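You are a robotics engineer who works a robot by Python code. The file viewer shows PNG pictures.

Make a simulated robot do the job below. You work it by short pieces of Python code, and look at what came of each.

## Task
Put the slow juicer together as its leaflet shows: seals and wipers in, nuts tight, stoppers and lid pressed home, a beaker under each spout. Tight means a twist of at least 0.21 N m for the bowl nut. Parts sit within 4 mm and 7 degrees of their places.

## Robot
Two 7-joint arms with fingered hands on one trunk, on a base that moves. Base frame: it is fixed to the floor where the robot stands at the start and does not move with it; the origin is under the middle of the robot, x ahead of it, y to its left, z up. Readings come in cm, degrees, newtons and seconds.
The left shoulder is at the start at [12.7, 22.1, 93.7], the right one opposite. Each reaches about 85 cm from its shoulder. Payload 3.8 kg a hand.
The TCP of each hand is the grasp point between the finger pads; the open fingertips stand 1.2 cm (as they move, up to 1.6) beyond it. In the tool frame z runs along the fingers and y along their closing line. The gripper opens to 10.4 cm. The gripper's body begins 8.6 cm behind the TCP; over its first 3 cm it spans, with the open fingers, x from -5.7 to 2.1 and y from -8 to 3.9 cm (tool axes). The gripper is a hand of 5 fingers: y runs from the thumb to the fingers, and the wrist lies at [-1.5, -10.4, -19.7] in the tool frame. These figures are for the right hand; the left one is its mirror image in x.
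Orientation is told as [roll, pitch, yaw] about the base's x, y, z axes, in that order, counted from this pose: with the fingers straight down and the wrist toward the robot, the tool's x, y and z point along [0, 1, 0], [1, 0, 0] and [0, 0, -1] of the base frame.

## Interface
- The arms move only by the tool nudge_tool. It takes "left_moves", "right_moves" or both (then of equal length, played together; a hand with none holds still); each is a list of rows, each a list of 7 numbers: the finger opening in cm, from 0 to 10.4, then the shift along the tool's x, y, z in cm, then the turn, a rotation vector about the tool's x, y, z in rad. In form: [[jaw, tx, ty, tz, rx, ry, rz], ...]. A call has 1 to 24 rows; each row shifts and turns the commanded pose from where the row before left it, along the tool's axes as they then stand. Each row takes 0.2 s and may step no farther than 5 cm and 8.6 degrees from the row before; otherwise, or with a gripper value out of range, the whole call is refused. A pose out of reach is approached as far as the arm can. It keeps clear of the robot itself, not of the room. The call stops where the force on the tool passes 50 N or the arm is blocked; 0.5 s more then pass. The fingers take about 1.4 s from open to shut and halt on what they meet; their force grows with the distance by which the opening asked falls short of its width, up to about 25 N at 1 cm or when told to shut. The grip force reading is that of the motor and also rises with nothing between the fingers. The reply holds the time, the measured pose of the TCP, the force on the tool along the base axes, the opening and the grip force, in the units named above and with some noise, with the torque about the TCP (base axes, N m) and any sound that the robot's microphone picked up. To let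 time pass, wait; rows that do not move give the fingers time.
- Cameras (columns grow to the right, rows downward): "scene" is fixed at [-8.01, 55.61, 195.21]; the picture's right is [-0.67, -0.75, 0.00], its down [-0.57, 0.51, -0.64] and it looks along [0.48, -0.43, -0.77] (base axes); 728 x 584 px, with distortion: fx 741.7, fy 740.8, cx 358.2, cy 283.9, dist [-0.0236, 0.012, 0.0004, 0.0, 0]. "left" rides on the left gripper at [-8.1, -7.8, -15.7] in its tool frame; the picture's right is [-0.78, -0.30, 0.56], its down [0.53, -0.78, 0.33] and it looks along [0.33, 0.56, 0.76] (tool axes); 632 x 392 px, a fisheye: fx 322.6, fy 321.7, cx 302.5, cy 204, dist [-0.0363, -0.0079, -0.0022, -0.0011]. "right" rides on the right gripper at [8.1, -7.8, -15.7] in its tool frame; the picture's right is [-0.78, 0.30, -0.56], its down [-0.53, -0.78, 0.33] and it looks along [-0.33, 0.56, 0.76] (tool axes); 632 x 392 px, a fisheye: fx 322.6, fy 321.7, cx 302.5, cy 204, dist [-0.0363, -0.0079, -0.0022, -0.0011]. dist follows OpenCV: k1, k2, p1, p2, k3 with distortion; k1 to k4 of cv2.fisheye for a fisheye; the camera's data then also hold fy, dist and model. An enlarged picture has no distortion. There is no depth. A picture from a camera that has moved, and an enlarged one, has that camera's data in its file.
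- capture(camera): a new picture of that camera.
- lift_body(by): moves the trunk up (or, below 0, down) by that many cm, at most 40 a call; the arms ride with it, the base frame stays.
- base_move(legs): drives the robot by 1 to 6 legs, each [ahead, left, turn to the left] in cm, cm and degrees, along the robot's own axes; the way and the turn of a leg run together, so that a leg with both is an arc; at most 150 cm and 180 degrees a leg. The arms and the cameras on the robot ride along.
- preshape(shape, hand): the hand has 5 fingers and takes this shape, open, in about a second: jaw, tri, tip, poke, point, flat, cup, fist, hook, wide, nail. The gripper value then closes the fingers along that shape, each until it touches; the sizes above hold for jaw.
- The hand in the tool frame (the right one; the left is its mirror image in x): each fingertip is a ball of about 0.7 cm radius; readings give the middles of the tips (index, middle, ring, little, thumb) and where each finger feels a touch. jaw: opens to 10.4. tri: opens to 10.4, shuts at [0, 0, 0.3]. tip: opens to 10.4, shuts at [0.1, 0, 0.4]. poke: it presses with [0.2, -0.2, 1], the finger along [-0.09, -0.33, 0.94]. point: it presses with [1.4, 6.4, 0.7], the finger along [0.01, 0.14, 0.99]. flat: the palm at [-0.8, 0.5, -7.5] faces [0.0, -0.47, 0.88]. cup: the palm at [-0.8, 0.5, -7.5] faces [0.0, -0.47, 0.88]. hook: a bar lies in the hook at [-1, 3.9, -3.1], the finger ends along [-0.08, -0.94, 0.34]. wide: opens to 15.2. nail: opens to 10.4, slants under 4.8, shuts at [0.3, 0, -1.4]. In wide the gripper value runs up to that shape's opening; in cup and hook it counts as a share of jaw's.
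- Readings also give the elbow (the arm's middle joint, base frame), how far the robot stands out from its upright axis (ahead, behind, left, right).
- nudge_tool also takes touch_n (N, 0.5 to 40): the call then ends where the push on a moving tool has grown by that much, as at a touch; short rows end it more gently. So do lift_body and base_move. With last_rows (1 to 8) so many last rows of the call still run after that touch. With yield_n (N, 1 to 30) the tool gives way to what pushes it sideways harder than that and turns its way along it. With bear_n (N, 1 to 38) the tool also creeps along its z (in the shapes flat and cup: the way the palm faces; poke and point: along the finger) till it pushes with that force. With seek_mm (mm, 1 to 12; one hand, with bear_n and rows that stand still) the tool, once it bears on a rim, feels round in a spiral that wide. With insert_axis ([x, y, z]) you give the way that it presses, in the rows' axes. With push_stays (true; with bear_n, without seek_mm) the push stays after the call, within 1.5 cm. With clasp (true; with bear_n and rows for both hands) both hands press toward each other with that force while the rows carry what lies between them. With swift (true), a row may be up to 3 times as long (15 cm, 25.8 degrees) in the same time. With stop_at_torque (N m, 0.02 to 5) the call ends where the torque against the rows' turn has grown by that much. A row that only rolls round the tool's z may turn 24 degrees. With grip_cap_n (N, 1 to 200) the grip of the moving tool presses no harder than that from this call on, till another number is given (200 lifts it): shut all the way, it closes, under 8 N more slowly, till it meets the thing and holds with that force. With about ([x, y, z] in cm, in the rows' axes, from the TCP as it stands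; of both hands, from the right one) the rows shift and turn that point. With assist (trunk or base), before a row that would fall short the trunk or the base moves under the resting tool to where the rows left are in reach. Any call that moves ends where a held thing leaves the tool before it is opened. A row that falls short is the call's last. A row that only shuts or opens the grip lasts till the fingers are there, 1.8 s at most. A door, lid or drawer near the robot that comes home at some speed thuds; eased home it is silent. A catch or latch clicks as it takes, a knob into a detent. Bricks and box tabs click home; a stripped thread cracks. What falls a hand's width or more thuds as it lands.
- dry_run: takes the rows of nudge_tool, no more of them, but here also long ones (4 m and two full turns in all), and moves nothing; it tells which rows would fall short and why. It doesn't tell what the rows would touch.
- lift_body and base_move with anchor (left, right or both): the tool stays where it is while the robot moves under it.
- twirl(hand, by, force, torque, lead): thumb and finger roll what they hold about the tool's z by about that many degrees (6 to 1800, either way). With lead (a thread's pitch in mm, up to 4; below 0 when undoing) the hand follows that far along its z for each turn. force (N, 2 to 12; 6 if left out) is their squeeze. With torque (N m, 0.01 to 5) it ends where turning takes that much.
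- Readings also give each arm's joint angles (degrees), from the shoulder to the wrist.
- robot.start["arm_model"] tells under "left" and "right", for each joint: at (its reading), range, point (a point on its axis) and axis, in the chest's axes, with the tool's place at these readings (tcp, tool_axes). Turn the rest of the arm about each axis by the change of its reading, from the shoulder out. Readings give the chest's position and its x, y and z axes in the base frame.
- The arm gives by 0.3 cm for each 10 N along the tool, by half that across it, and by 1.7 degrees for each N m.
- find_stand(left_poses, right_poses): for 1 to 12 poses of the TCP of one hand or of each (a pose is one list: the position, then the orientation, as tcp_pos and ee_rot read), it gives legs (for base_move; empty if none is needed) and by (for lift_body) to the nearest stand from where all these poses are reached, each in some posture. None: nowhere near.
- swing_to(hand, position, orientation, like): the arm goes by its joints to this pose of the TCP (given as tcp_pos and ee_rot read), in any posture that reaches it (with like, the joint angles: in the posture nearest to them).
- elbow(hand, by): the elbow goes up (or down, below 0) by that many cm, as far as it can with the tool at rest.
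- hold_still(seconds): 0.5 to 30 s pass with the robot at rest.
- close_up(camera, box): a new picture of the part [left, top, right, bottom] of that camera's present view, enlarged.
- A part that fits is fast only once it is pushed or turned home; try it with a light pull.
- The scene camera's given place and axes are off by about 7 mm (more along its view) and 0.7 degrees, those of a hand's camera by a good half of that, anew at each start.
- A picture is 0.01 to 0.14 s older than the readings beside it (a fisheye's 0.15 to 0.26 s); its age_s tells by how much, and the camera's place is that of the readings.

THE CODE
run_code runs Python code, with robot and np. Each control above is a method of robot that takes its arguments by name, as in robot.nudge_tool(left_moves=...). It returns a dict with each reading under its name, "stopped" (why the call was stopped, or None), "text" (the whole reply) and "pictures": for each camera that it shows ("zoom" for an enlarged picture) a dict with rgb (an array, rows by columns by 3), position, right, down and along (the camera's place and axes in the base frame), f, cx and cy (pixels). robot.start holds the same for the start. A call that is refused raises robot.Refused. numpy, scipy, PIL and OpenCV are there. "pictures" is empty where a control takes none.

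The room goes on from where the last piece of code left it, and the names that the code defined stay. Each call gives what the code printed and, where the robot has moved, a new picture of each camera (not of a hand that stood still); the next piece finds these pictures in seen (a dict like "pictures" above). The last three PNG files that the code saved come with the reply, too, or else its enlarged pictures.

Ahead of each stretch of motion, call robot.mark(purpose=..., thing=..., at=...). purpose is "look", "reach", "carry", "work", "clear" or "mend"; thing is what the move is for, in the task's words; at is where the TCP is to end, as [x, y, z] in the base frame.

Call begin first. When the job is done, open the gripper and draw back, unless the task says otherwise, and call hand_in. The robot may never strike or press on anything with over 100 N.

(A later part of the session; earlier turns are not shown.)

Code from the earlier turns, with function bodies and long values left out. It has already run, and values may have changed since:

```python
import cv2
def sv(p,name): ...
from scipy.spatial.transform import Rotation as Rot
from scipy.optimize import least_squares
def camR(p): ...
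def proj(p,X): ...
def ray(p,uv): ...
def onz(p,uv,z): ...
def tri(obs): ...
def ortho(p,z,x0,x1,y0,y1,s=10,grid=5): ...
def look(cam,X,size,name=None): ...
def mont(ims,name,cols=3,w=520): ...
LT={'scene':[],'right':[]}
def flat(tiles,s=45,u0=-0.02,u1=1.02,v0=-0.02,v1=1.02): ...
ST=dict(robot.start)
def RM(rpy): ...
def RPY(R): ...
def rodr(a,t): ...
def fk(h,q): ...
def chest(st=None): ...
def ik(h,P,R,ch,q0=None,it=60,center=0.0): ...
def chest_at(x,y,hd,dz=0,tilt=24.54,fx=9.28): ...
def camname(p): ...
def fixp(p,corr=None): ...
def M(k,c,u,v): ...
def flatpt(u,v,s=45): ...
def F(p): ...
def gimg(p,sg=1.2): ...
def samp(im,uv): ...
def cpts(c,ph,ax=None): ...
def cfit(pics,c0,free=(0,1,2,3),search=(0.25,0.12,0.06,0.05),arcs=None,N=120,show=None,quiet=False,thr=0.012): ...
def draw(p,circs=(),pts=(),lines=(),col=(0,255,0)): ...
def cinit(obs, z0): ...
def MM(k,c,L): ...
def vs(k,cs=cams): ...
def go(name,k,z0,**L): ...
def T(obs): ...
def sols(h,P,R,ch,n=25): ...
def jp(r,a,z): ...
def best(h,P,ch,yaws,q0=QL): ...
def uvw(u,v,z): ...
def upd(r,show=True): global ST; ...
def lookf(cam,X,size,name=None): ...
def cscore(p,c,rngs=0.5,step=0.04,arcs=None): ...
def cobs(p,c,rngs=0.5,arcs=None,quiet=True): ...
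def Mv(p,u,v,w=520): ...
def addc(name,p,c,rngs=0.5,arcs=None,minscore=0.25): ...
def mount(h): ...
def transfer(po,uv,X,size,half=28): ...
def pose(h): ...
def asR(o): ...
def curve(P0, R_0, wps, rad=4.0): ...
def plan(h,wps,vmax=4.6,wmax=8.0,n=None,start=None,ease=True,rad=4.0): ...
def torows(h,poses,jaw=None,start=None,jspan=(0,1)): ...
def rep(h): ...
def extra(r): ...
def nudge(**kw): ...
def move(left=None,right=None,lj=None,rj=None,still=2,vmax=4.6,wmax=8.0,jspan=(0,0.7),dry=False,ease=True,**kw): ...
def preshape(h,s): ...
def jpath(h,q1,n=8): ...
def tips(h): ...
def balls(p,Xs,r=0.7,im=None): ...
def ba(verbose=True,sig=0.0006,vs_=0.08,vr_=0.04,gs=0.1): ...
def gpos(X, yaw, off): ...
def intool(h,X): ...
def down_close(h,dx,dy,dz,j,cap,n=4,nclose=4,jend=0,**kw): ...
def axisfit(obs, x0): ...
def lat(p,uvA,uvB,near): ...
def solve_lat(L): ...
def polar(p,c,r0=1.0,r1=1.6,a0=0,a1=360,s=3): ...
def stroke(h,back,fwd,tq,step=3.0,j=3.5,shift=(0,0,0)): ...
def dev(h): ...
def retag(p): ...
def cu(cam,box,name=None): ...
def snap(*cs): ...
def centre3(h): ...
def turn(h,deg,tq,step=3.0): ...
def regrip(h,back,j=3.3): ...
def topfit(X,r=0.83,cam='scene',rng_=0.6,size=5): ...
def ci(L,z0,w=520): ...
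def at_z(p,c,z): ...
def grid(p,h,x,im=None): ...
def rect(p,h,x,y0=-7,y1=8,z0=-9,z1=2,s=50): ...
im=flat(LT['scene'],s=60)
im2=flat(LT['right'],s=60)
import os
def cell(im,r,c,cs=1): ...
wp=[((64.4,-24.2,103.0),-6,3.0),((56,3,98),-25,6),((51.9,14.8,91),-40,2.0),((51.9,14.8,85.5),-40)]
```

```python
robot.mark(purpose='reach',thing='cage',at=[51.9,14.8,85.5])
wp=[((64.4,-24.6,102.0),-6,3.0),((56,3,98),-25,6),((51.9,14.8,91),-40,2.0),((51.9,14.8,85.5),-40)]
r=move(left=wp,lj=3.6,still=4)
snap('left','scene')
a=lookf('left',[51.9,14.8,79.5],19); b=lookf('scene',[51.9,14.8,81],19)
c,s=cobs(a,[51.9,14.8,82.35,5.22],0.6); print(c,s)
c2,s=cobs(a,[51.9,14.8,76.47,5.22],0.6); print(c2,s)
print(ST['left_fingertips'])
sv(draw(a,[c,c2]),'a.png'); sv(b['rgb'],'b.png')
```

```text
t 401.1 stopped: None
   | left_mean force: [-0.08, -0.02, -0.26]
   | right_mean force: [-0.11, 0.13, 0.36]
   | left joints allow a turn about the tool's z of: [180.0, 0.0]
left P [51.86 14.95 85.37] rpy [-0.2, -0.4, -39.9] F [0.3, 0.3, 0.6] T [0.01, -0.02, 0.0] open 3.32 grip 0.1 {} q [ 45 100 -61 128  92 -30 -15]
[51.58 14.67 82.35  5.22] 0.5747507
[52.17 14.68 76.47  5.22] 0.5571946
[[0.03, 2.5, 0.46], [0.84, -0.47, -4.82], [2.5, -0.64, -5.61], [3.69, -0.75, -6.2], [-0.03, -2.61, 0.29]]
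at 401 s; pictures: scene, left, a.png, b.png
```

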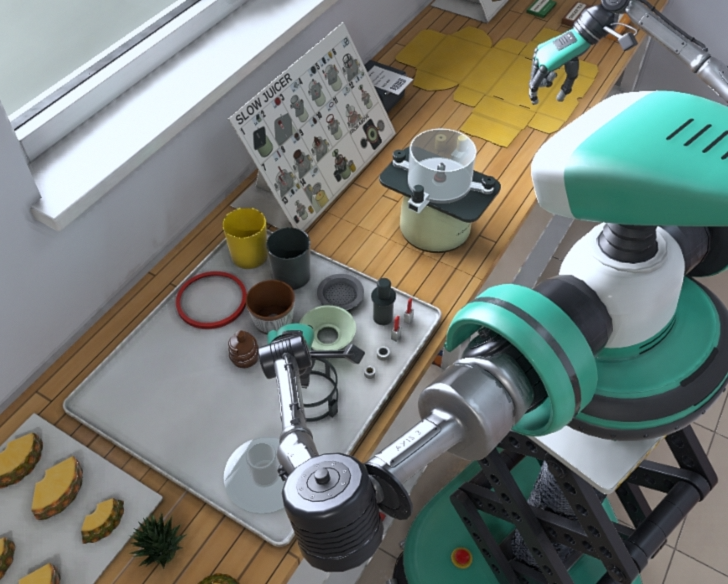

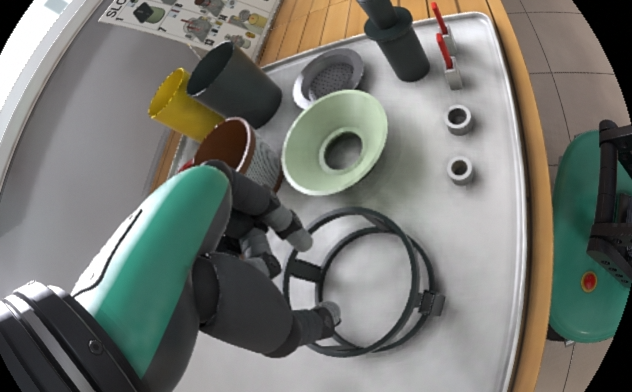

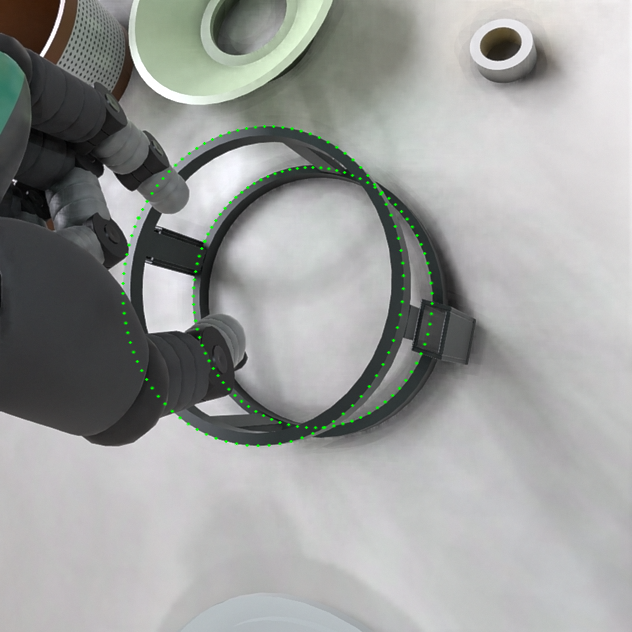

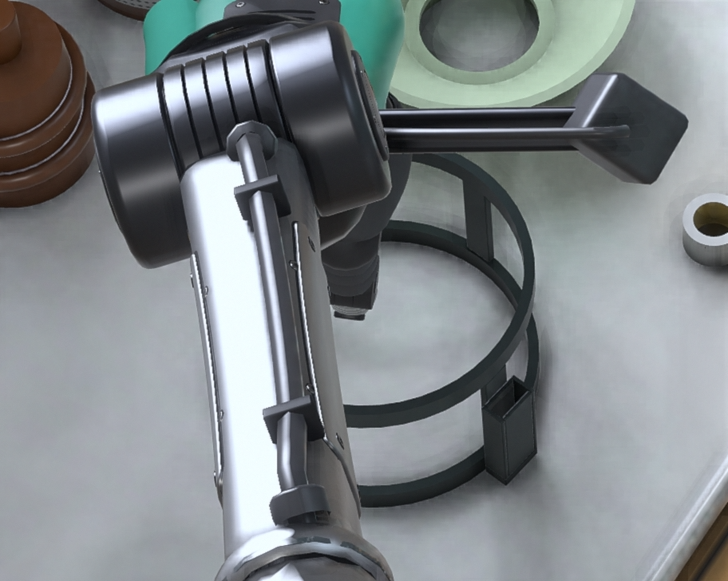

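```python
def mfit(pics,model,x0,free,search=(0.25,0.12,0.06,0.04),thr=0.012,quiet=False):
    # model(x,campos)-> list of (N,3) polylines (dense); fit to image edges
    x=np.array(x0,float); free=list(free); fp=[F(p) for p in pics]; G=[gimg(p) for p in pics]
    for s in search:
        E=[]
        for i,p in enumerate(fp):
            Ls=model(x,p['position'],None); sel=Ls[1]; Ls=Ls[0]
            P=np.concatenate(Ls); uv=proj(p,P)
            t=np.concatenate([np.gradient(proj(p,L),axis=0) for L in Ls]); n=np.stack([t[:,1],-t[:,0]],1); n/=np.linalg.norm(n,axis=1)[:,None]+1e-12
            sc=p['f']/np.linalg.norm(P.mean(0)-p['position'])
            k=max(2.0,s*sc); o=np.arange(-np.ceil(k)-1,np.ceil(k)+1.1,0.5)
            v=samp(G[i],uv[:,None,:]+n[:,None,:]*o[None,:,None]); g=np.linalg.norm(v[:,2:]-v[:,:-2],axis=2); o=o[1:-1]
            pk=np.zeros_like(g); pk[:,1:-1]=np.where((g[:,1:-1]>=g[:,2:])&(g[:,1:-1]>g[:,:-2]),g[:,1:-1],0)
            j=np.argmax(np.sqrt(pk)*np.exp(-0.5*(o/k)**2),1); ii=np.arange(len(P)); H,W=p['rgb'].shape[:2]
            ok=(pk[ii,j]>thr)&(uv[:,0]>3)&(uv[:,0]<W-3)&(uv[:,1]>3)&(uv[:,1]<H-3); j=np.clip(j,1,len(o)-2)
            a_,b_,c_=g[ii,j-1],g[ii,j],g[ii,j+1]; off=o[j]+0.25*(a_-c_)/np.minimum(a_-2*b_+c_,-1e-9)
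            E.append((ok,(uv+n*off[:,None])[ok],n[ok],sc,sel))
        def res(y):
            xx=x.copy(); xx[free]=y
            return np.concatenate([((proj(p,np.concatenate(model(xx,p['position'],e[4])[0])[e[0]])-e[1])*e[2]).sum(1)/e[3] for p,e in zip(fp,E)])
        r=least_squares(res,x[free],loss='cauchy',f_scale=max(s/4,0.012)); x[free]=r.x
    if not quiet: print('  fit',np.round(x,2),'inl %.2f'%np.mean(np.abs(r.fun)<0.03),len(r.fun))
    return x
def arc(r,z,a0,a1,n=30):
    a=np.radians(np.linspace(a0,a1,n)); return np.stack([r*np.cos(a),r*np.sin(a),np.full(n,z)],1)
def place(Ls,x):  # x: X,Y,Z,rx,ry(deg),ang
    R=Rot.from_rotvec(np.radians([x[3],x[4],0])).as_matrix()@Rot.from_euler('z',x[5],degrees=True).as_matrix()
    return [L@R.T+x[:3] for L in Ls]
def seg(a,b,n=8): return np.linspace(np.array(a,float),np.array(b,float),n)
def cage_m(x,cp,sel):
    # x: X,Y,Ztop,rx,ry,ang,Ro,Ri,h,H,slot_r,slot_w,slot_top
    if sel is None: sel=np.degrees(np.arctan2(cp[1]-x[1],cp[0]-x[0]))-x[5]
    a=sel; Ro,Ri,h,H,sr,sw,st=x[6:13]; L=[]
    for z in (0,-H+h):
        L+=[arc(Ro,z,a+105,a+255),arc(Ri,z-h,a+110,a+250),arc(Ri,z,a-70,a+70),arc(Ro,z-h,a-65,a+65)]
    s=1 if np.cos(np.radians(a))>0 else -1
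    for y in (-sw/2,sw/2): L+=[seg([s*sr,y,-H+0.2],[s*sr,y,-H+st-0.2],14)]
    L+=[seg([s*sr,-sw/2+.1,-H],[s*sr,sw/2-.1,-H]),seg([s*sr,-sw/2+.1,-H+st],[s*sr,sw/2-.1,-H+st])]
    return place(L,x),sel
def mdraw(p,model,x,col=(0,255,0)):
    q=F(p); im=p['rgb'].copy()
    for L in model(np.array(x,float),q['position'],None)[0]:
        for u in proj(q,L):
            if np.abs(u).max()<5000: cv2.circle(im,(int(round(u[0]*16)),int(round(u[1]*16))),14,col,-1,cv2.LINE_AA,4)
    return im
CGa=a; 
x0=[51.6,14.7,82.35,0,0,4,5.22,4.87,0.55,5.9,6.15,1.55,4.2]
x=mfit([a],cage_m,x0,(0,1,2,5),search=(0.4,0.25,0.12,0.06))
x=mfit([a],cage_m,x,(0,1,2,5,7,8,9,10,11),search=(0.12,0.06,0.04))
xs=mfit([b],cage_m,x,(0,1,5),search=(0.3,0.12,0.06))
sv(mdraw(a,cage_m,x),'a.png'); sv(mdraw(b,cage_m,xs),'b.png')
```

```text
fit [51.65 14.68 82.05  0.    0.    5.06  5.22  4.87  0.55  5.9   6.15  1.55  4.2 ] inl 0.59 197
  fit [51.56 14.67 82.11  0.    0.    5.35  5.22  4.81  0.41  5.7   6.07  1.61  4.2 ] inl 0.63 200
  fit [51.61 14.58 82.11  0.    0.    6.    5.22  4.81  0.41  5.7   6.07  1.61  4.2 ] inl 0.56 151
at 401 s; pictures: a.png, b.png
```

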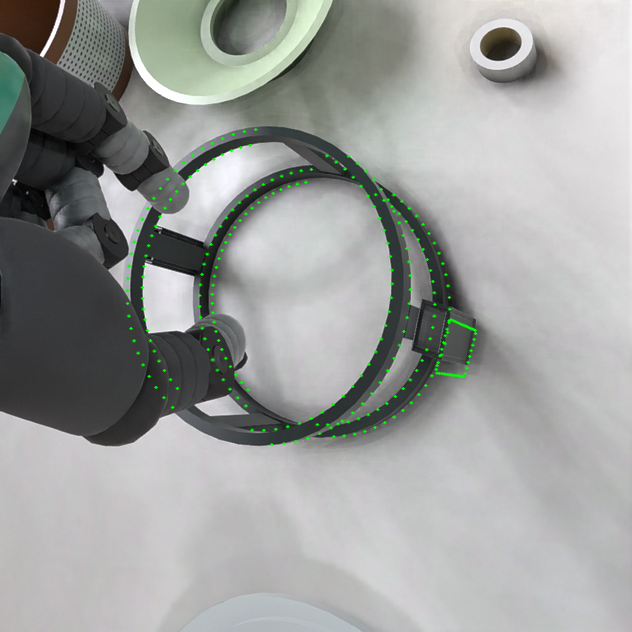

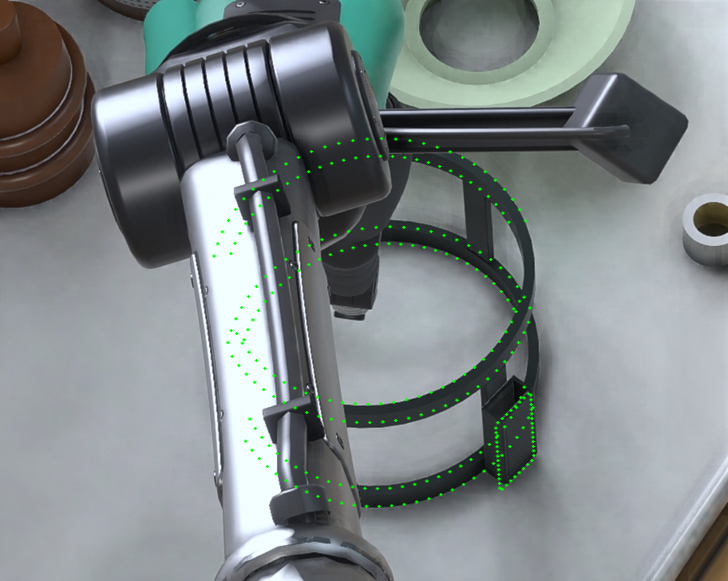

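```python
x0=[51.6,14.68,82.35,0,0,0.5,5.22,4.87,0.55,5.9,6.15,1.55,4.2]
x=mfit([a],cage_m,x0,(0,1,2,5),search=(0.15,0.08,0.05))
x=mfit([a],cage_m,x,(0,1,2,5,7,8,9,10,11),search=(0.08,0.05,0.04))
xs=mfit([b],cage_m,x,(0,1,5),search=(0.4,0.3,0.12,0.06))
a2=lookf('left',[47.5,14.7,79.5],8)
sv(mdraw(a,cage_m,x),'a.png'); sv(mdraw(a2,cage_m,x),'b.png'); sv(a2['rgb'],'c.png')
```

```text
fit [51.56 14.67 82.38  0.    0.    0.97  5.22  4.87  0.55  5.9   6.15  1.55  4.2 ] inl 0.42 197
  fit [51.57 14.67 82.35  0.    0.    1.28  5.22  4.88  0.79  5.77  6.18  1.48  4.2 ] inl 0.79 231
  fit [51.56 14.69 82.35  0.    0.    0.75  5.22  4.88  0.79  5.77  6.18  1.48  4.2 ] inl 0.77 179
at 401 s; pictures: a.png, b.png, c.png
```

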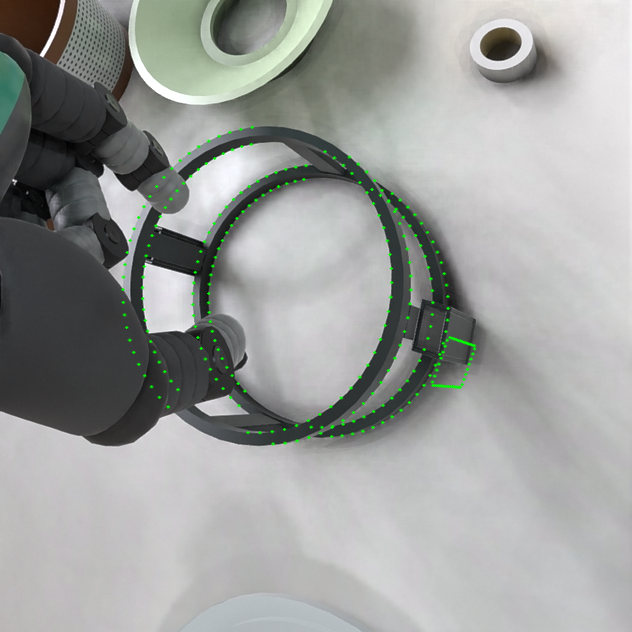

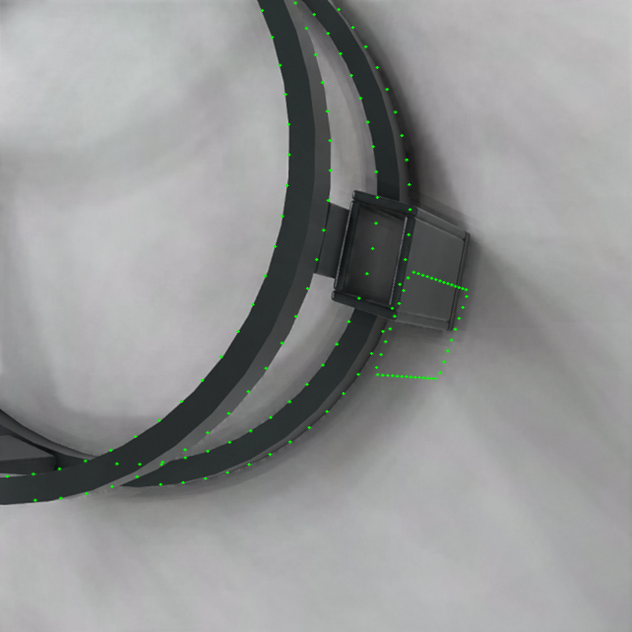

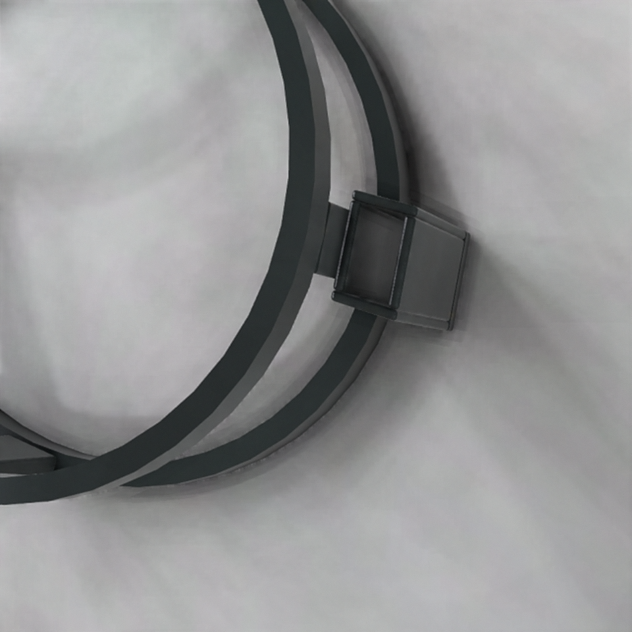

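```python
x[5]=9.5; x[11]=1.6
x=mfit([a,a2],cage_m,x,(0,1,2,5,7,8,9,10,11,12),search=(0.1,0.05,0.04))
CAGE=x.copy()
for uv in [(356,192),(416,208),(396,318),(333,299)]:
    X=onz(F(a2),uv,x[2]-x[9]+x[12]); d=X[:2]-x[:2]; an=np.radians(x[5]); print(np.round([-(d[0]*np.cos(an)+d[1]*np.sin(an)),-d[0]*np.sin(an)+d[1]*np.cos(an)],2))
for uv in [(357,203),(406,216),(393,306),(342,291)]:
    X=onz(F(a2),uv,x[2]-x[9]+x[12]); d=X[:2]-x[:2]; an=np.radians(x[5]); print('in',np.round([-(d[0]*np.cos(an)+d[1]*np.sin(an)),-d[0]*np.sin(an)+d[1]*np.cos(an)],2))
sv(mdraw(a2,cage_m,x),'b.png')
```

```text
fit [51.57 14.67 82.36  0.    0.    9.47  5.22  4.88  0.78  5.76  6.1   1.63  3.95] inl 0.83 381
[ 5.28 -0.71]
[ 6.09 -0.71]
[6.1  0.81]
[5.25 0.83]
in [ 5.32 -0.56]
in [ 5.99 -0.56]
in [6.04 0.67]
in [5.35 0.68]
at 401 s; pictures: b.png
```

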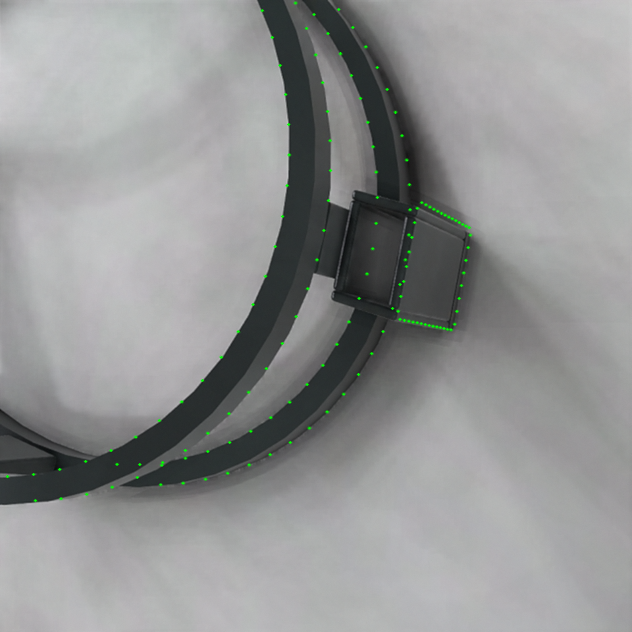

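```python
tg=gpos([51.57,14.67,80.15],-40,[0.05,-0.05,0])
robot.mark(purpose='reach',thing='cage',at=list(map(float,tg)))
r=move(left=[((tg[0],tg[1],83.5),-40,1.0),(tg,-40)],lj=3.6,vmax=1.2,still=1)
print(ST['left_fingertips'])
if abs(ST['left_wrist_force'][2])<3:
    r=nudge(left_moves=[[4.2,0,0,0,0,0,0],[4.8,0,0,0,0,0,0],[5.3,0,0,0,0,0,0]]+[[5.3,0,0,0,0,0,0]]*3,grip_cap_n=12)
    print(ST['left_fingertips'])
snap('left','scene')
a=lookf('left',[51.6,14.7,80],17); b=lookf('scene',[51.6,14.7,81],19)
x=mfit([a],cage_m,CAGE,(0,1,2,5),search=(0.3,0.15,0.06,0.04))
sv(a['rgb'],'a.png'); sv(b['rgb'],'b.png')
```

```text
t 402.7 stopped: None
   | left joints allow a turn about the tool's z of: [0.0, 0.0]
left P [51.46 14.47 80.17] rpy [-0.2, 0.3, -40.3] F [0.3, -1.2, -0.5] T [0.01, 0.0, 0.0] open 3.32 grip 0.0 {} q [ 40  94 -65 124  83 -26 -12]
[[0.03, 2.5, 0.46], [0.84, -0.47, -4.82], [2.5, -0.64, -5.61], [3.69, -0.75, -6.2], [-0.03, -2.61, 0.29]]
t 405.0 stopped: None
   | left_mean force: [0.01, 0.01, -0.05]
   | right_mean force: [0.0, 0.12, 0.12]
   | left joints allow a turn about the tool's z of: [0.0, 0.0]
left P [51.46 14.48 80.19] rpy [-0.2, 0.2, -40.3] F [-0.9, -0.9, -0.4] T [0.01, -0.01, 0.03] open 5.16 grip 0.1 {} q [ 41  94 -64 124  83 -26 -12]
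[[-0.07, 3.26, 0.45], [0.84, -0.47, -4.82], [2.5, -0.64, -5.61], [3.69, -0.75, -6.2], [0.0, -3.39, 0.27]]
  fit [51.55 14.54 82.5   0.    0.    8.85  5.22  4.88  0.78  5.76  6.1   1.63  3.95] inl 0.81 216
at 405 s; pictures: scene, left, a.png, b.png
```

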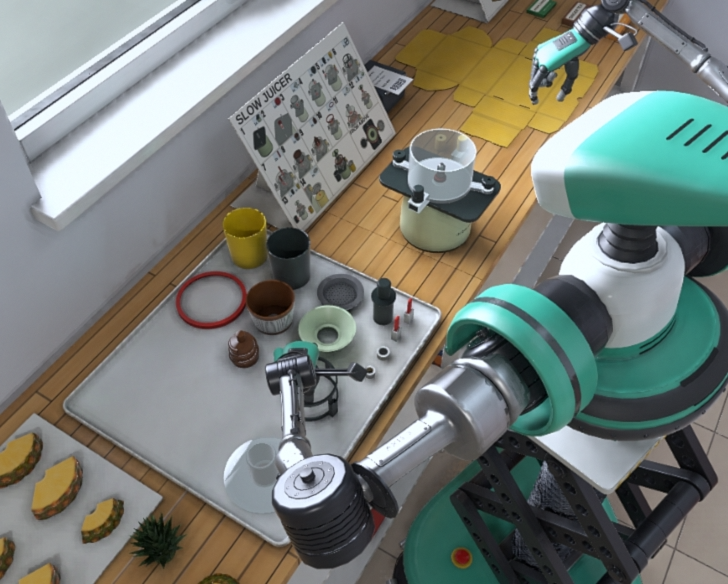

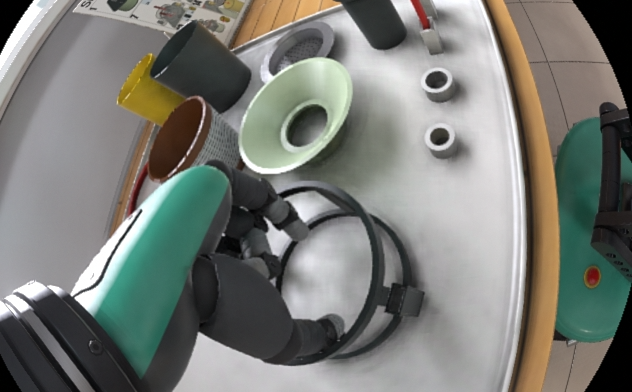

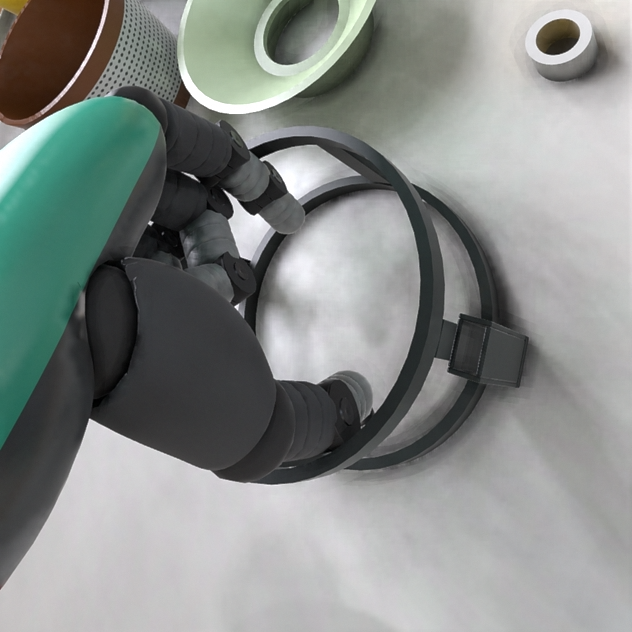

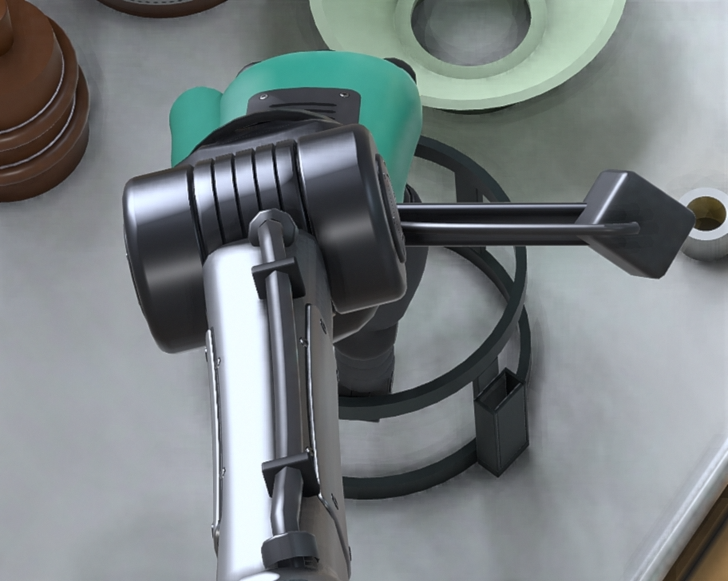

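```python
robot.mark(purpose='reach',thing='cage',at=[51.46,14.48,80.19])
r=nudge(left_moves=[[6.1,0,0,0,0,0,0]]*3)
print(ST['left_fingertips']); print(r['text'][:900])
snap('left','scene')
a=lookf('left',[51.6,14.7,80],17); b=lookf('scene',[51.6,14.7,81],19)
x=mfit([a],cage_m,CAGE,(0,1,2,3,4,5),search=(0.3,0.15,0.06,0.04))
sv(a['rgb'],'a.png'); sv(b['rgb'],'b.png')
```

```text
t 408.4 stopped: None
   | left_mean force: [0.04, 0.04, 0.29]
   | left_touch: [[-0.33, 4.85, -2.23], -, -, -, [-0.03, -4.95, -2.07]]
   | right_mean force: [0.11, -0.11, 0.0]
   | left joints allow a turn about the tool's z of: [0.0, 0.0]
left P [51.57 14.59 80.21] rpy [-0.2, 0.3, -40.3] F [-0.3, 0.2, 0.5] T [0.06, 0.03, 0.0] open 5.13 grip 0.1 {'left_touch': [[-0.33, 4.85, -2.23], None, None, None, [-0.03, -4.95, -2.07]]} q [ 41  94 -64 124  83 -26 -12]
[[-0.07, 3.26, 0.45], [0.85, -0.38, -4.68], [2.5, -0.64, -5.61], [3.63, -0.92, -6.19], [0.0, -3.39, 0.27]]
t: 408.4
left_tcp_pos: [51.57, 14.59, 80.21]
left_ee_rot: [-0.2, 0.3, -40.3]
left_wrist_force: [-0.3, 0.2, 0.5]
left_mean force: [0.04, 0.04, 0.29]
left_ft_torque: [0.06, 0.03, 0.0]
left_opening: 5.13
left_finger_force: 0.1
left_shape: tip
left_fingertips: [[-0.07, 3.26, 0.45], [0.85, -0.38, -4.68], [2.5, -0.64, -5.61], [3.63, -0.92, -6.19], [0.0, -3.39, 0.27]]
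left_touch: [[-0.33, 4.85, -2.23], -, -, -, [-0.03, -4.95, -2.07]]
left_joint angles: [40.6, 94.2, -64.5, 123.7, 83.0, -25.9, -12.5]
left_elbow: [19.6, 36.38, 116.0]
right_tcp_pos: [60.1, -57.07, 103.08]
right_ee_rot: [0.1, -0.4, 59.6]
right_wrist_force: [0.0, -0.7, -0.5]
right_mean force: [0.11, -0.11, 0.0]
right_ft_torque: [0.0, 0.0, 0.02]
right_opening: 3.97
right_finger_force: 0.1
right_shape: tip
right_fingertips: [[-0.04, 2.65, 0.42], [-0.94, -0.26, -4.86], [-2.35, -0.66, -5.6], [-3.62, -0.83, -6.2], [-0.04, -2.74, 0.29]]
ri
  fit [51.61 14.66 82.51 -0.19 -0.19  9.21  5.22  4.88  0.78  5.76  6.1   1.63  3.95] inl 0.81 212
at 409 s; pictures: scene, left, a.png, b.png
```

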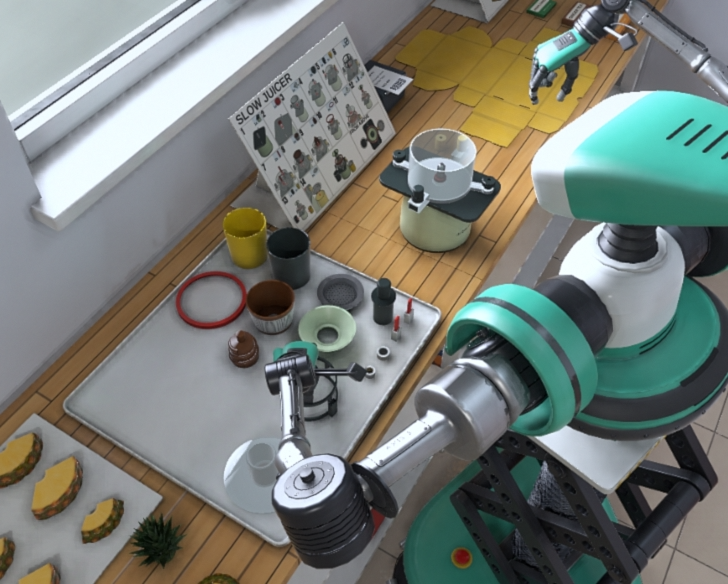

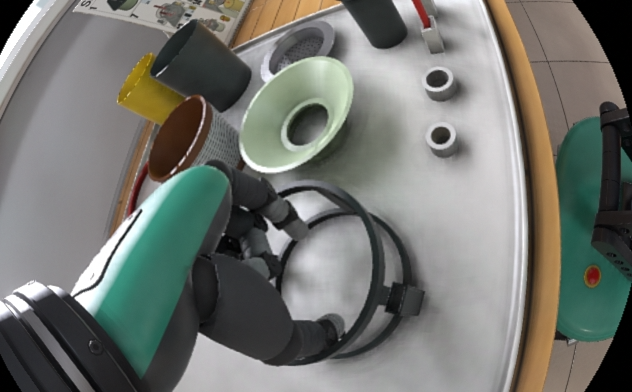

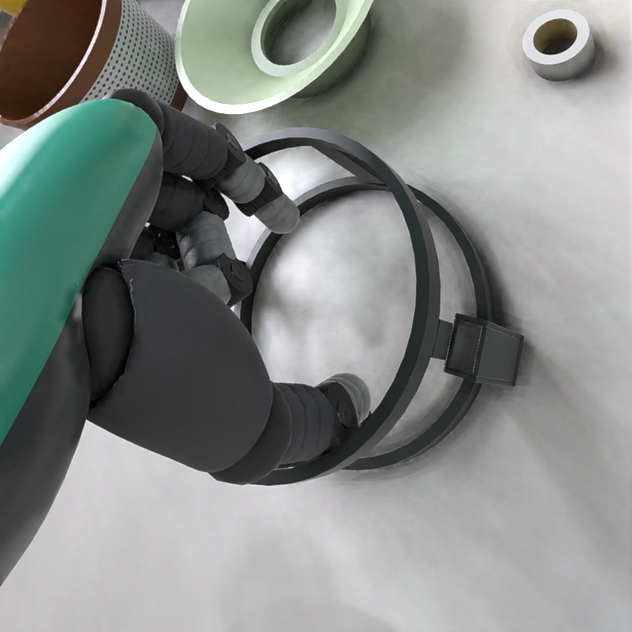

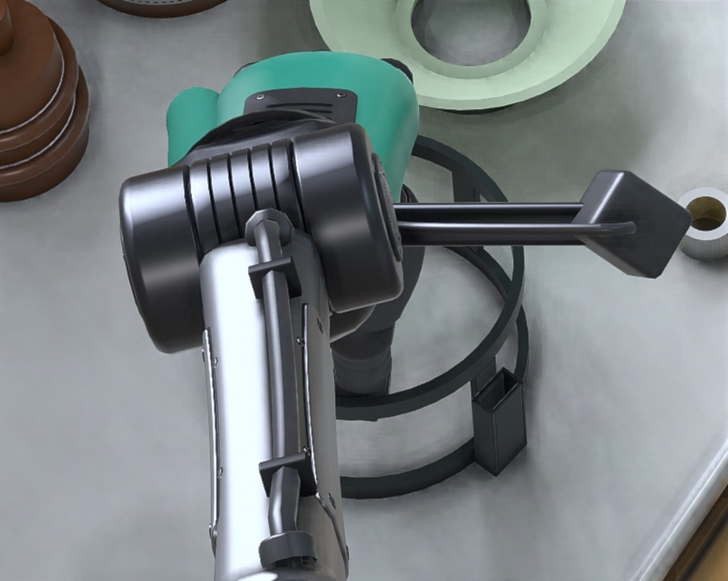

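```python
robot.mark(purpose='carry',thing='cage',at=[51.6,14.6,83.2])
r=nudge(left_moves=[[6.1,0,0,-0.6,0,0,0],[6.1,0,0,-1.2,0,0,0],[6.1,0,0,-1.2,0,0,0]]+[[6.1,0,0,0,0,0,0]]*3)
snap('left','scene')
a=lookf('left',[51.6,14.7,83],17); b=lookf('scene',[51.6,14.7,83],19)
x0=CAGE.copy(); x0[2]+=3.15
x=mfit([a],cage_m,x0,(0,1,2,3,4,5),search=(0.3,0.15,0.06,0.04))
print(intool('left',x[:3]))
sv(mdraw(a,cage_m,x),'a.png'); sv(b['rgb'],'b.png')
```

```text
t 410.6 stopped: None
   | left_mean force: [0.14, -0.04, -0.01]
   | left_touch: [[-0.27, 4.83, -2.15], -, -, -, [0.08, -5.05, -1.49]]
   | right_mean force: [0.55, 0.17, -0.01]
   | left joints allow a turn about the tool's z of: [180.0, 0.0]
left P [51.58 14.51 83.01] rpy [-0.2, 0.2, -40.3] F [-0.2, 0.1, -0.5] T [-0.02, 0.0, 0.04] open 6.88 grip 0.0 {'left_touch': [[-0.27, 4.83, -2.15], None, None, None, [0.08, -5.05, -1.49]]} q [ 42  98 -62 127  87 -28 -13]
  fit [51.58 14.58 85.31 -0.16 -0.09  9.33  5.22  4.88  0.78  5.76  6.1   1.63  3.95] inl 0.83 212
[ 0.05 -0.06 -2.3 ]
at 411 s; pictures: scene, left, a.png, b.png
```

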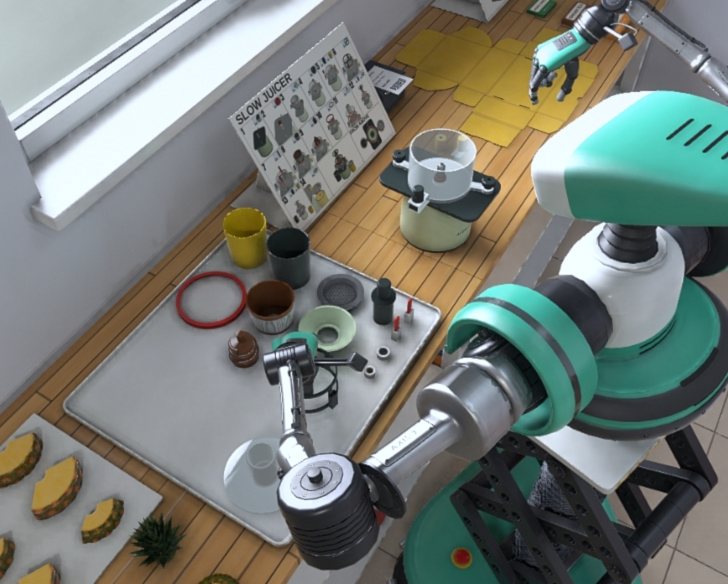

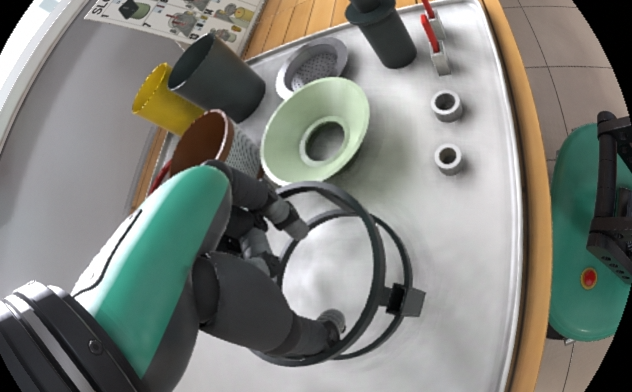

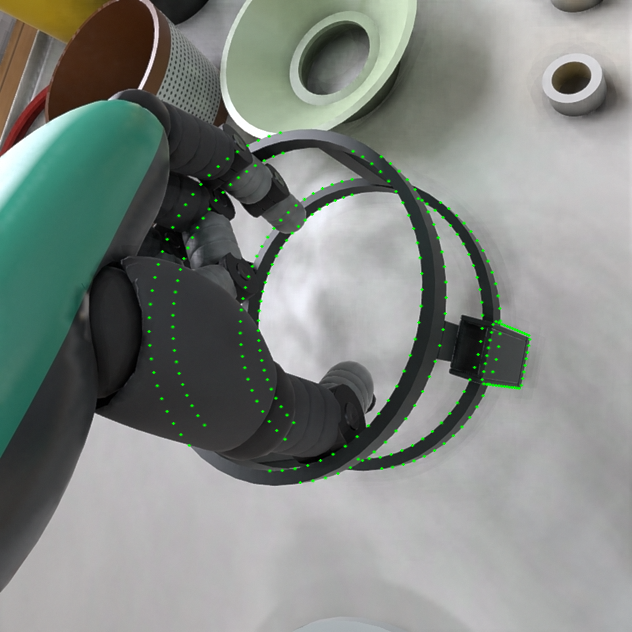

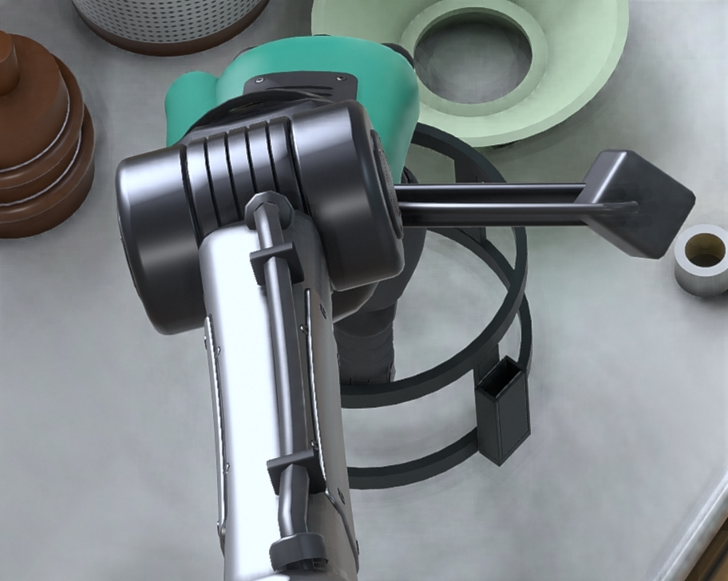

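```python
print(ST['left_fingertips'])
r=upd(robot.hold_still(seconds=1.0)); rep('left'); print(ST['left_fingertips'])
snap('left')
a=lookf('left',[51.6,14.7,83],17)
x=mfit([a],cage_m,x,(0,1,2,3,4,5),search=(0.3,0.15,0.06,0.04))
print(intool('left',x[:3]))
sv(a['rgb'],'a.png')
```

```text
[[0.02, 3.56, 0.45], [0.85, -0.38, -4.68], [2.53, -0.59, -5.48], [3.63, -0.92, -6.19], [-0.21, -3.0, 0.18]]
t 411.6 stopped: None
left P [51.58 14.5  83.  ] rpy [-0.2, 0.2, -40.3] F [-0.2, 0.1, 0.1] T [0.0, 0.02, -0.02] open 6.2 grip 0.0 {'left_touch': [[-0.26, 4.99, -2.29], None, None, None, [-0.08, -4.82, -1.74]]} q [ 42  98 -62 127  87 -28 -13]
[[0.03, 3.63, 0.42], [0.85, -0.38, -4.68], [2.53, -0.59, -5.48], [3.63, -0.92, -6.19], [-0.23, -2.61, 0.07]]
  fit [51.64 14.46 85.51  1.24  0.95  9.71  5.22  4.88  0.78  5.76  6.1   1.63  3.95] inl 0.56 155
[ 0.    0.06 -2.51]
at 412 s; pictures: scene, left, a.png
```

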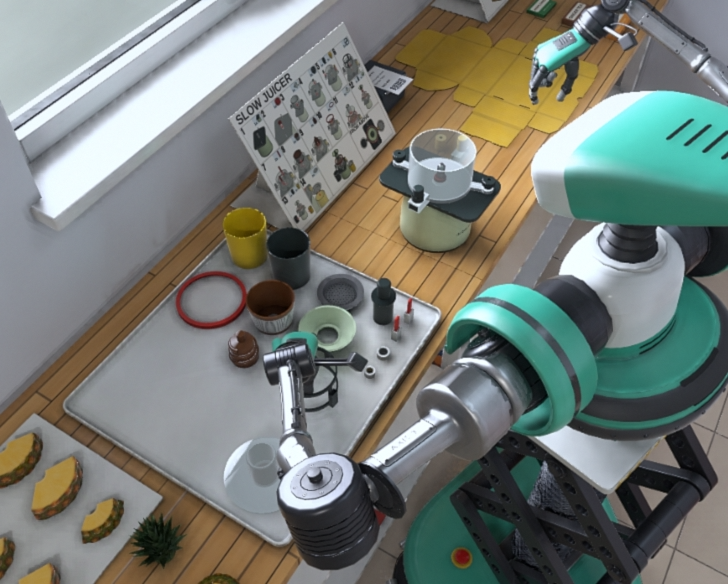

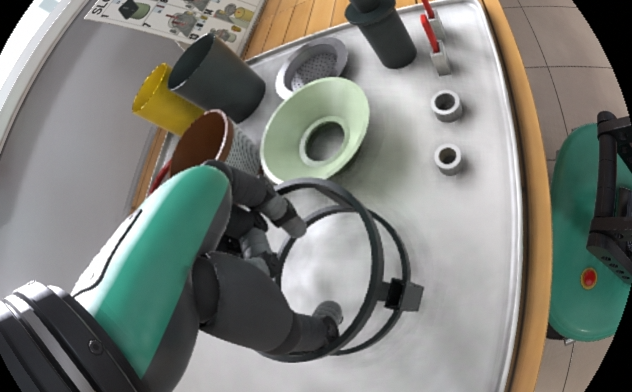

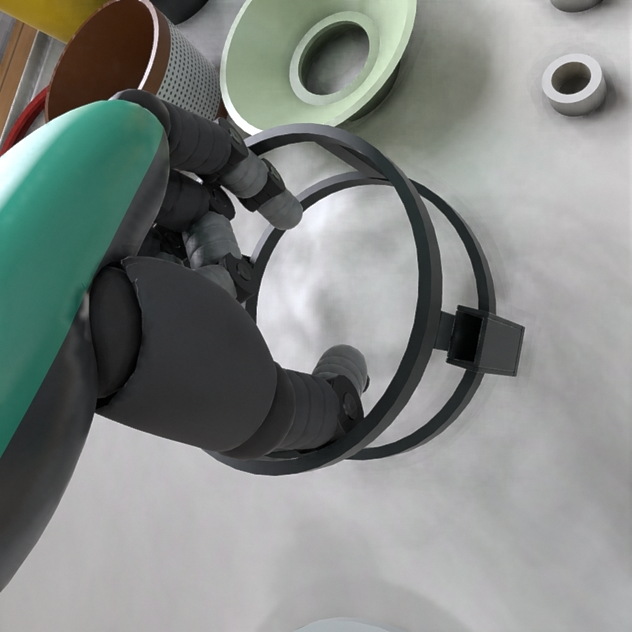

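```python
r=nudge(left_moves=[[7.6,0,0,0,0,0,0]]*5); print(ST['left_fingertips'])
snap('left')
a=lookf('left',[51.6,14.7,83],17)
x=mfit([a],cage_m,x,(0,1,2,3,4,5),search=(0.4,0.3,0.15,0.06,0.04))
print(intool('left',x[:3]))
sv(mdraw(a,cage_m,x),'a.png')
```

```text
t 413.6 stopped: None
   | left_mean force: [0.03, -0.02, -0.09]
   | left_touch: [[-0.44, 4.84, -2.23], -, -, -, [0.01, -4.98, -1.86]]
   | right_mean force: [0.0, 0.1, 0.11]
   | left joints allow a turn about the tool's z of: [180.0, 0.0]
left P [51.58 14.51 83.  ] rpy [-0.2, 0.3, -40.3] F [-0.2, -0.8, 0.3] T [0.02, -0.01, 0.0] open 6.79 grip 0.6 {'left_touch': [[-0.44, 4.84, -2.23], None, None, None, [0.01, -4.98, -1.86]]} q [ 42  98 -62 127  87 -28 -13]
[[-0.14, 3.54, 0.46], [0.84, -0.35, -4.98], [2.48, -0.67, -5.86], [3.61, -0.9, -6.42], [-0.07, -3.6, 0.4]]
  fit [51.59 14.53 85.32 -0.71  0.06  8.58  5.22  4.88  0.78  5.76  6.1   1.63  3.95] inl 0.84 214
[ 0.01 -0.02 -2.32]
at 414 s; pictures: scene, left, a.png
```

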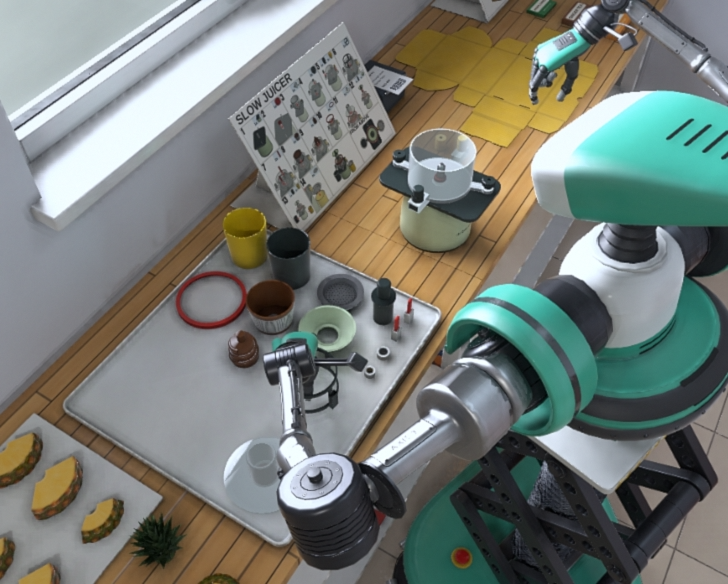

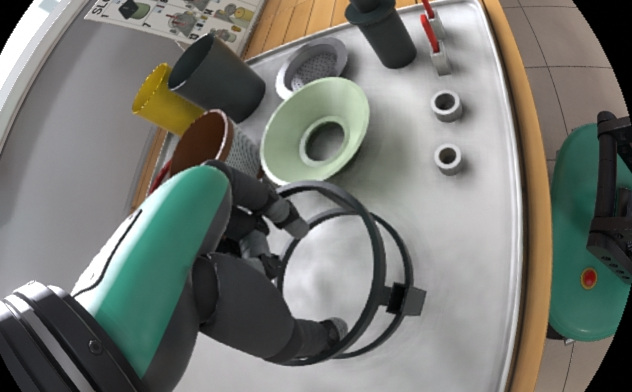

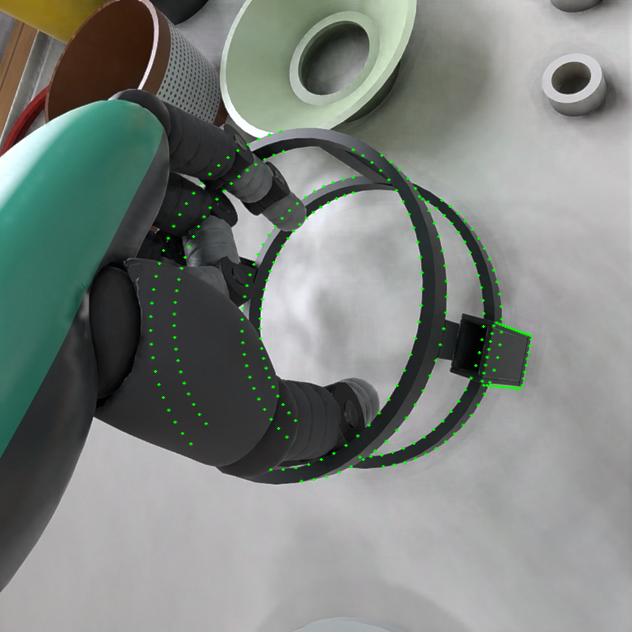

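```python
J=np.array([66.65,-33.68])
wp=[((52.5,13,95),-40,5),((61,-14,104.5),-36,8),((J[0],J[1],104.5),-34.4,2),((J[0],J[1],102.8),-34.4)]
r=move(left=wp,dry=True,vmax=3.6)
if 'every row is in reach' in r['text']:
    robot.mark(purpose='carry',thing='cage',at=[J[0],J[1],102.8])
    r=move(left=wp,vmax=3.6,still=4); print(ST['left_fingertips'])
    snap()
    a=lookf('left',[J[0],J[1],101],20); b=lookf('right',[J[0],J[1],100],22); s_=lookf('scene',[J[0],J[1],100],22)
    x0=x.copy(); x0[:3]=np.array(ST['left_tcp_pos'])+[0,0,2.32]; x0[5]=14.5
    x=mfit([a],cage_m,x0,(0,1,2,3,4,5),search=(0.4,0.3,0.15,0.06,0.04)); print(intool('left',x[:3]))
    sv(mdraw(a,cage_m,x),'a.png'); sv(mdraw(b,cage_m,x),'b.png'); sv(s_['rgb'],'c.png')
```

```text
21 rows; every row is in reach
left fingertips at the last pose, as now bent (base frame): [[69.6, -35.8, 102.4], [66.8, -32.8, 107.9], [67.5, -31.2, 108.7], [68.1, -30.3, 109.3], [63.8, -31.6, 102.4]]
t 418.3 stopped: None
   | left_mean force: [-0.2, 0.08, -0.67]
   | left_touch: [[-0.42, 4.75, -2.18], -, -, -, [0.02, -5.04, -1.77]]
   | right_mean force: [-0.07, -0.28, -0.05]
   | left joints allow a turn about the tool's z of: [70.0, -60.0]
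left P [ 66.72 -33.64 102.83] rpy [0.1, -0.1, -34.3] F [-0.3, -0.4, 0.1] T [0.0, -0.01, -0.03] open 6.62 grip 0.8 {'left_touch': [[-0.42, 4.75, -2.18], None, None, None, [0.02, -5.04, -1.77]]} q [ 93  -2 -72  74  57 -77  39]
[[-0.14, 3.54, 0.46], [0.78, -0.36, -4.81], [2.44, -0.71, -5.72], [3.63, -0.79, -6.33], [-0.06, -3.55, 0.44]]
  fit [ 66.7  -33.57 105.1   -1.2    0.1   15.39   5.22   4.88   0.78   5.76   6.1    1.63   3.95] inl 0.77 221
[ 0.05 -0.05 -2.27]
at 418 s; pictures: scene, left, a.png, b.png, c.png
```

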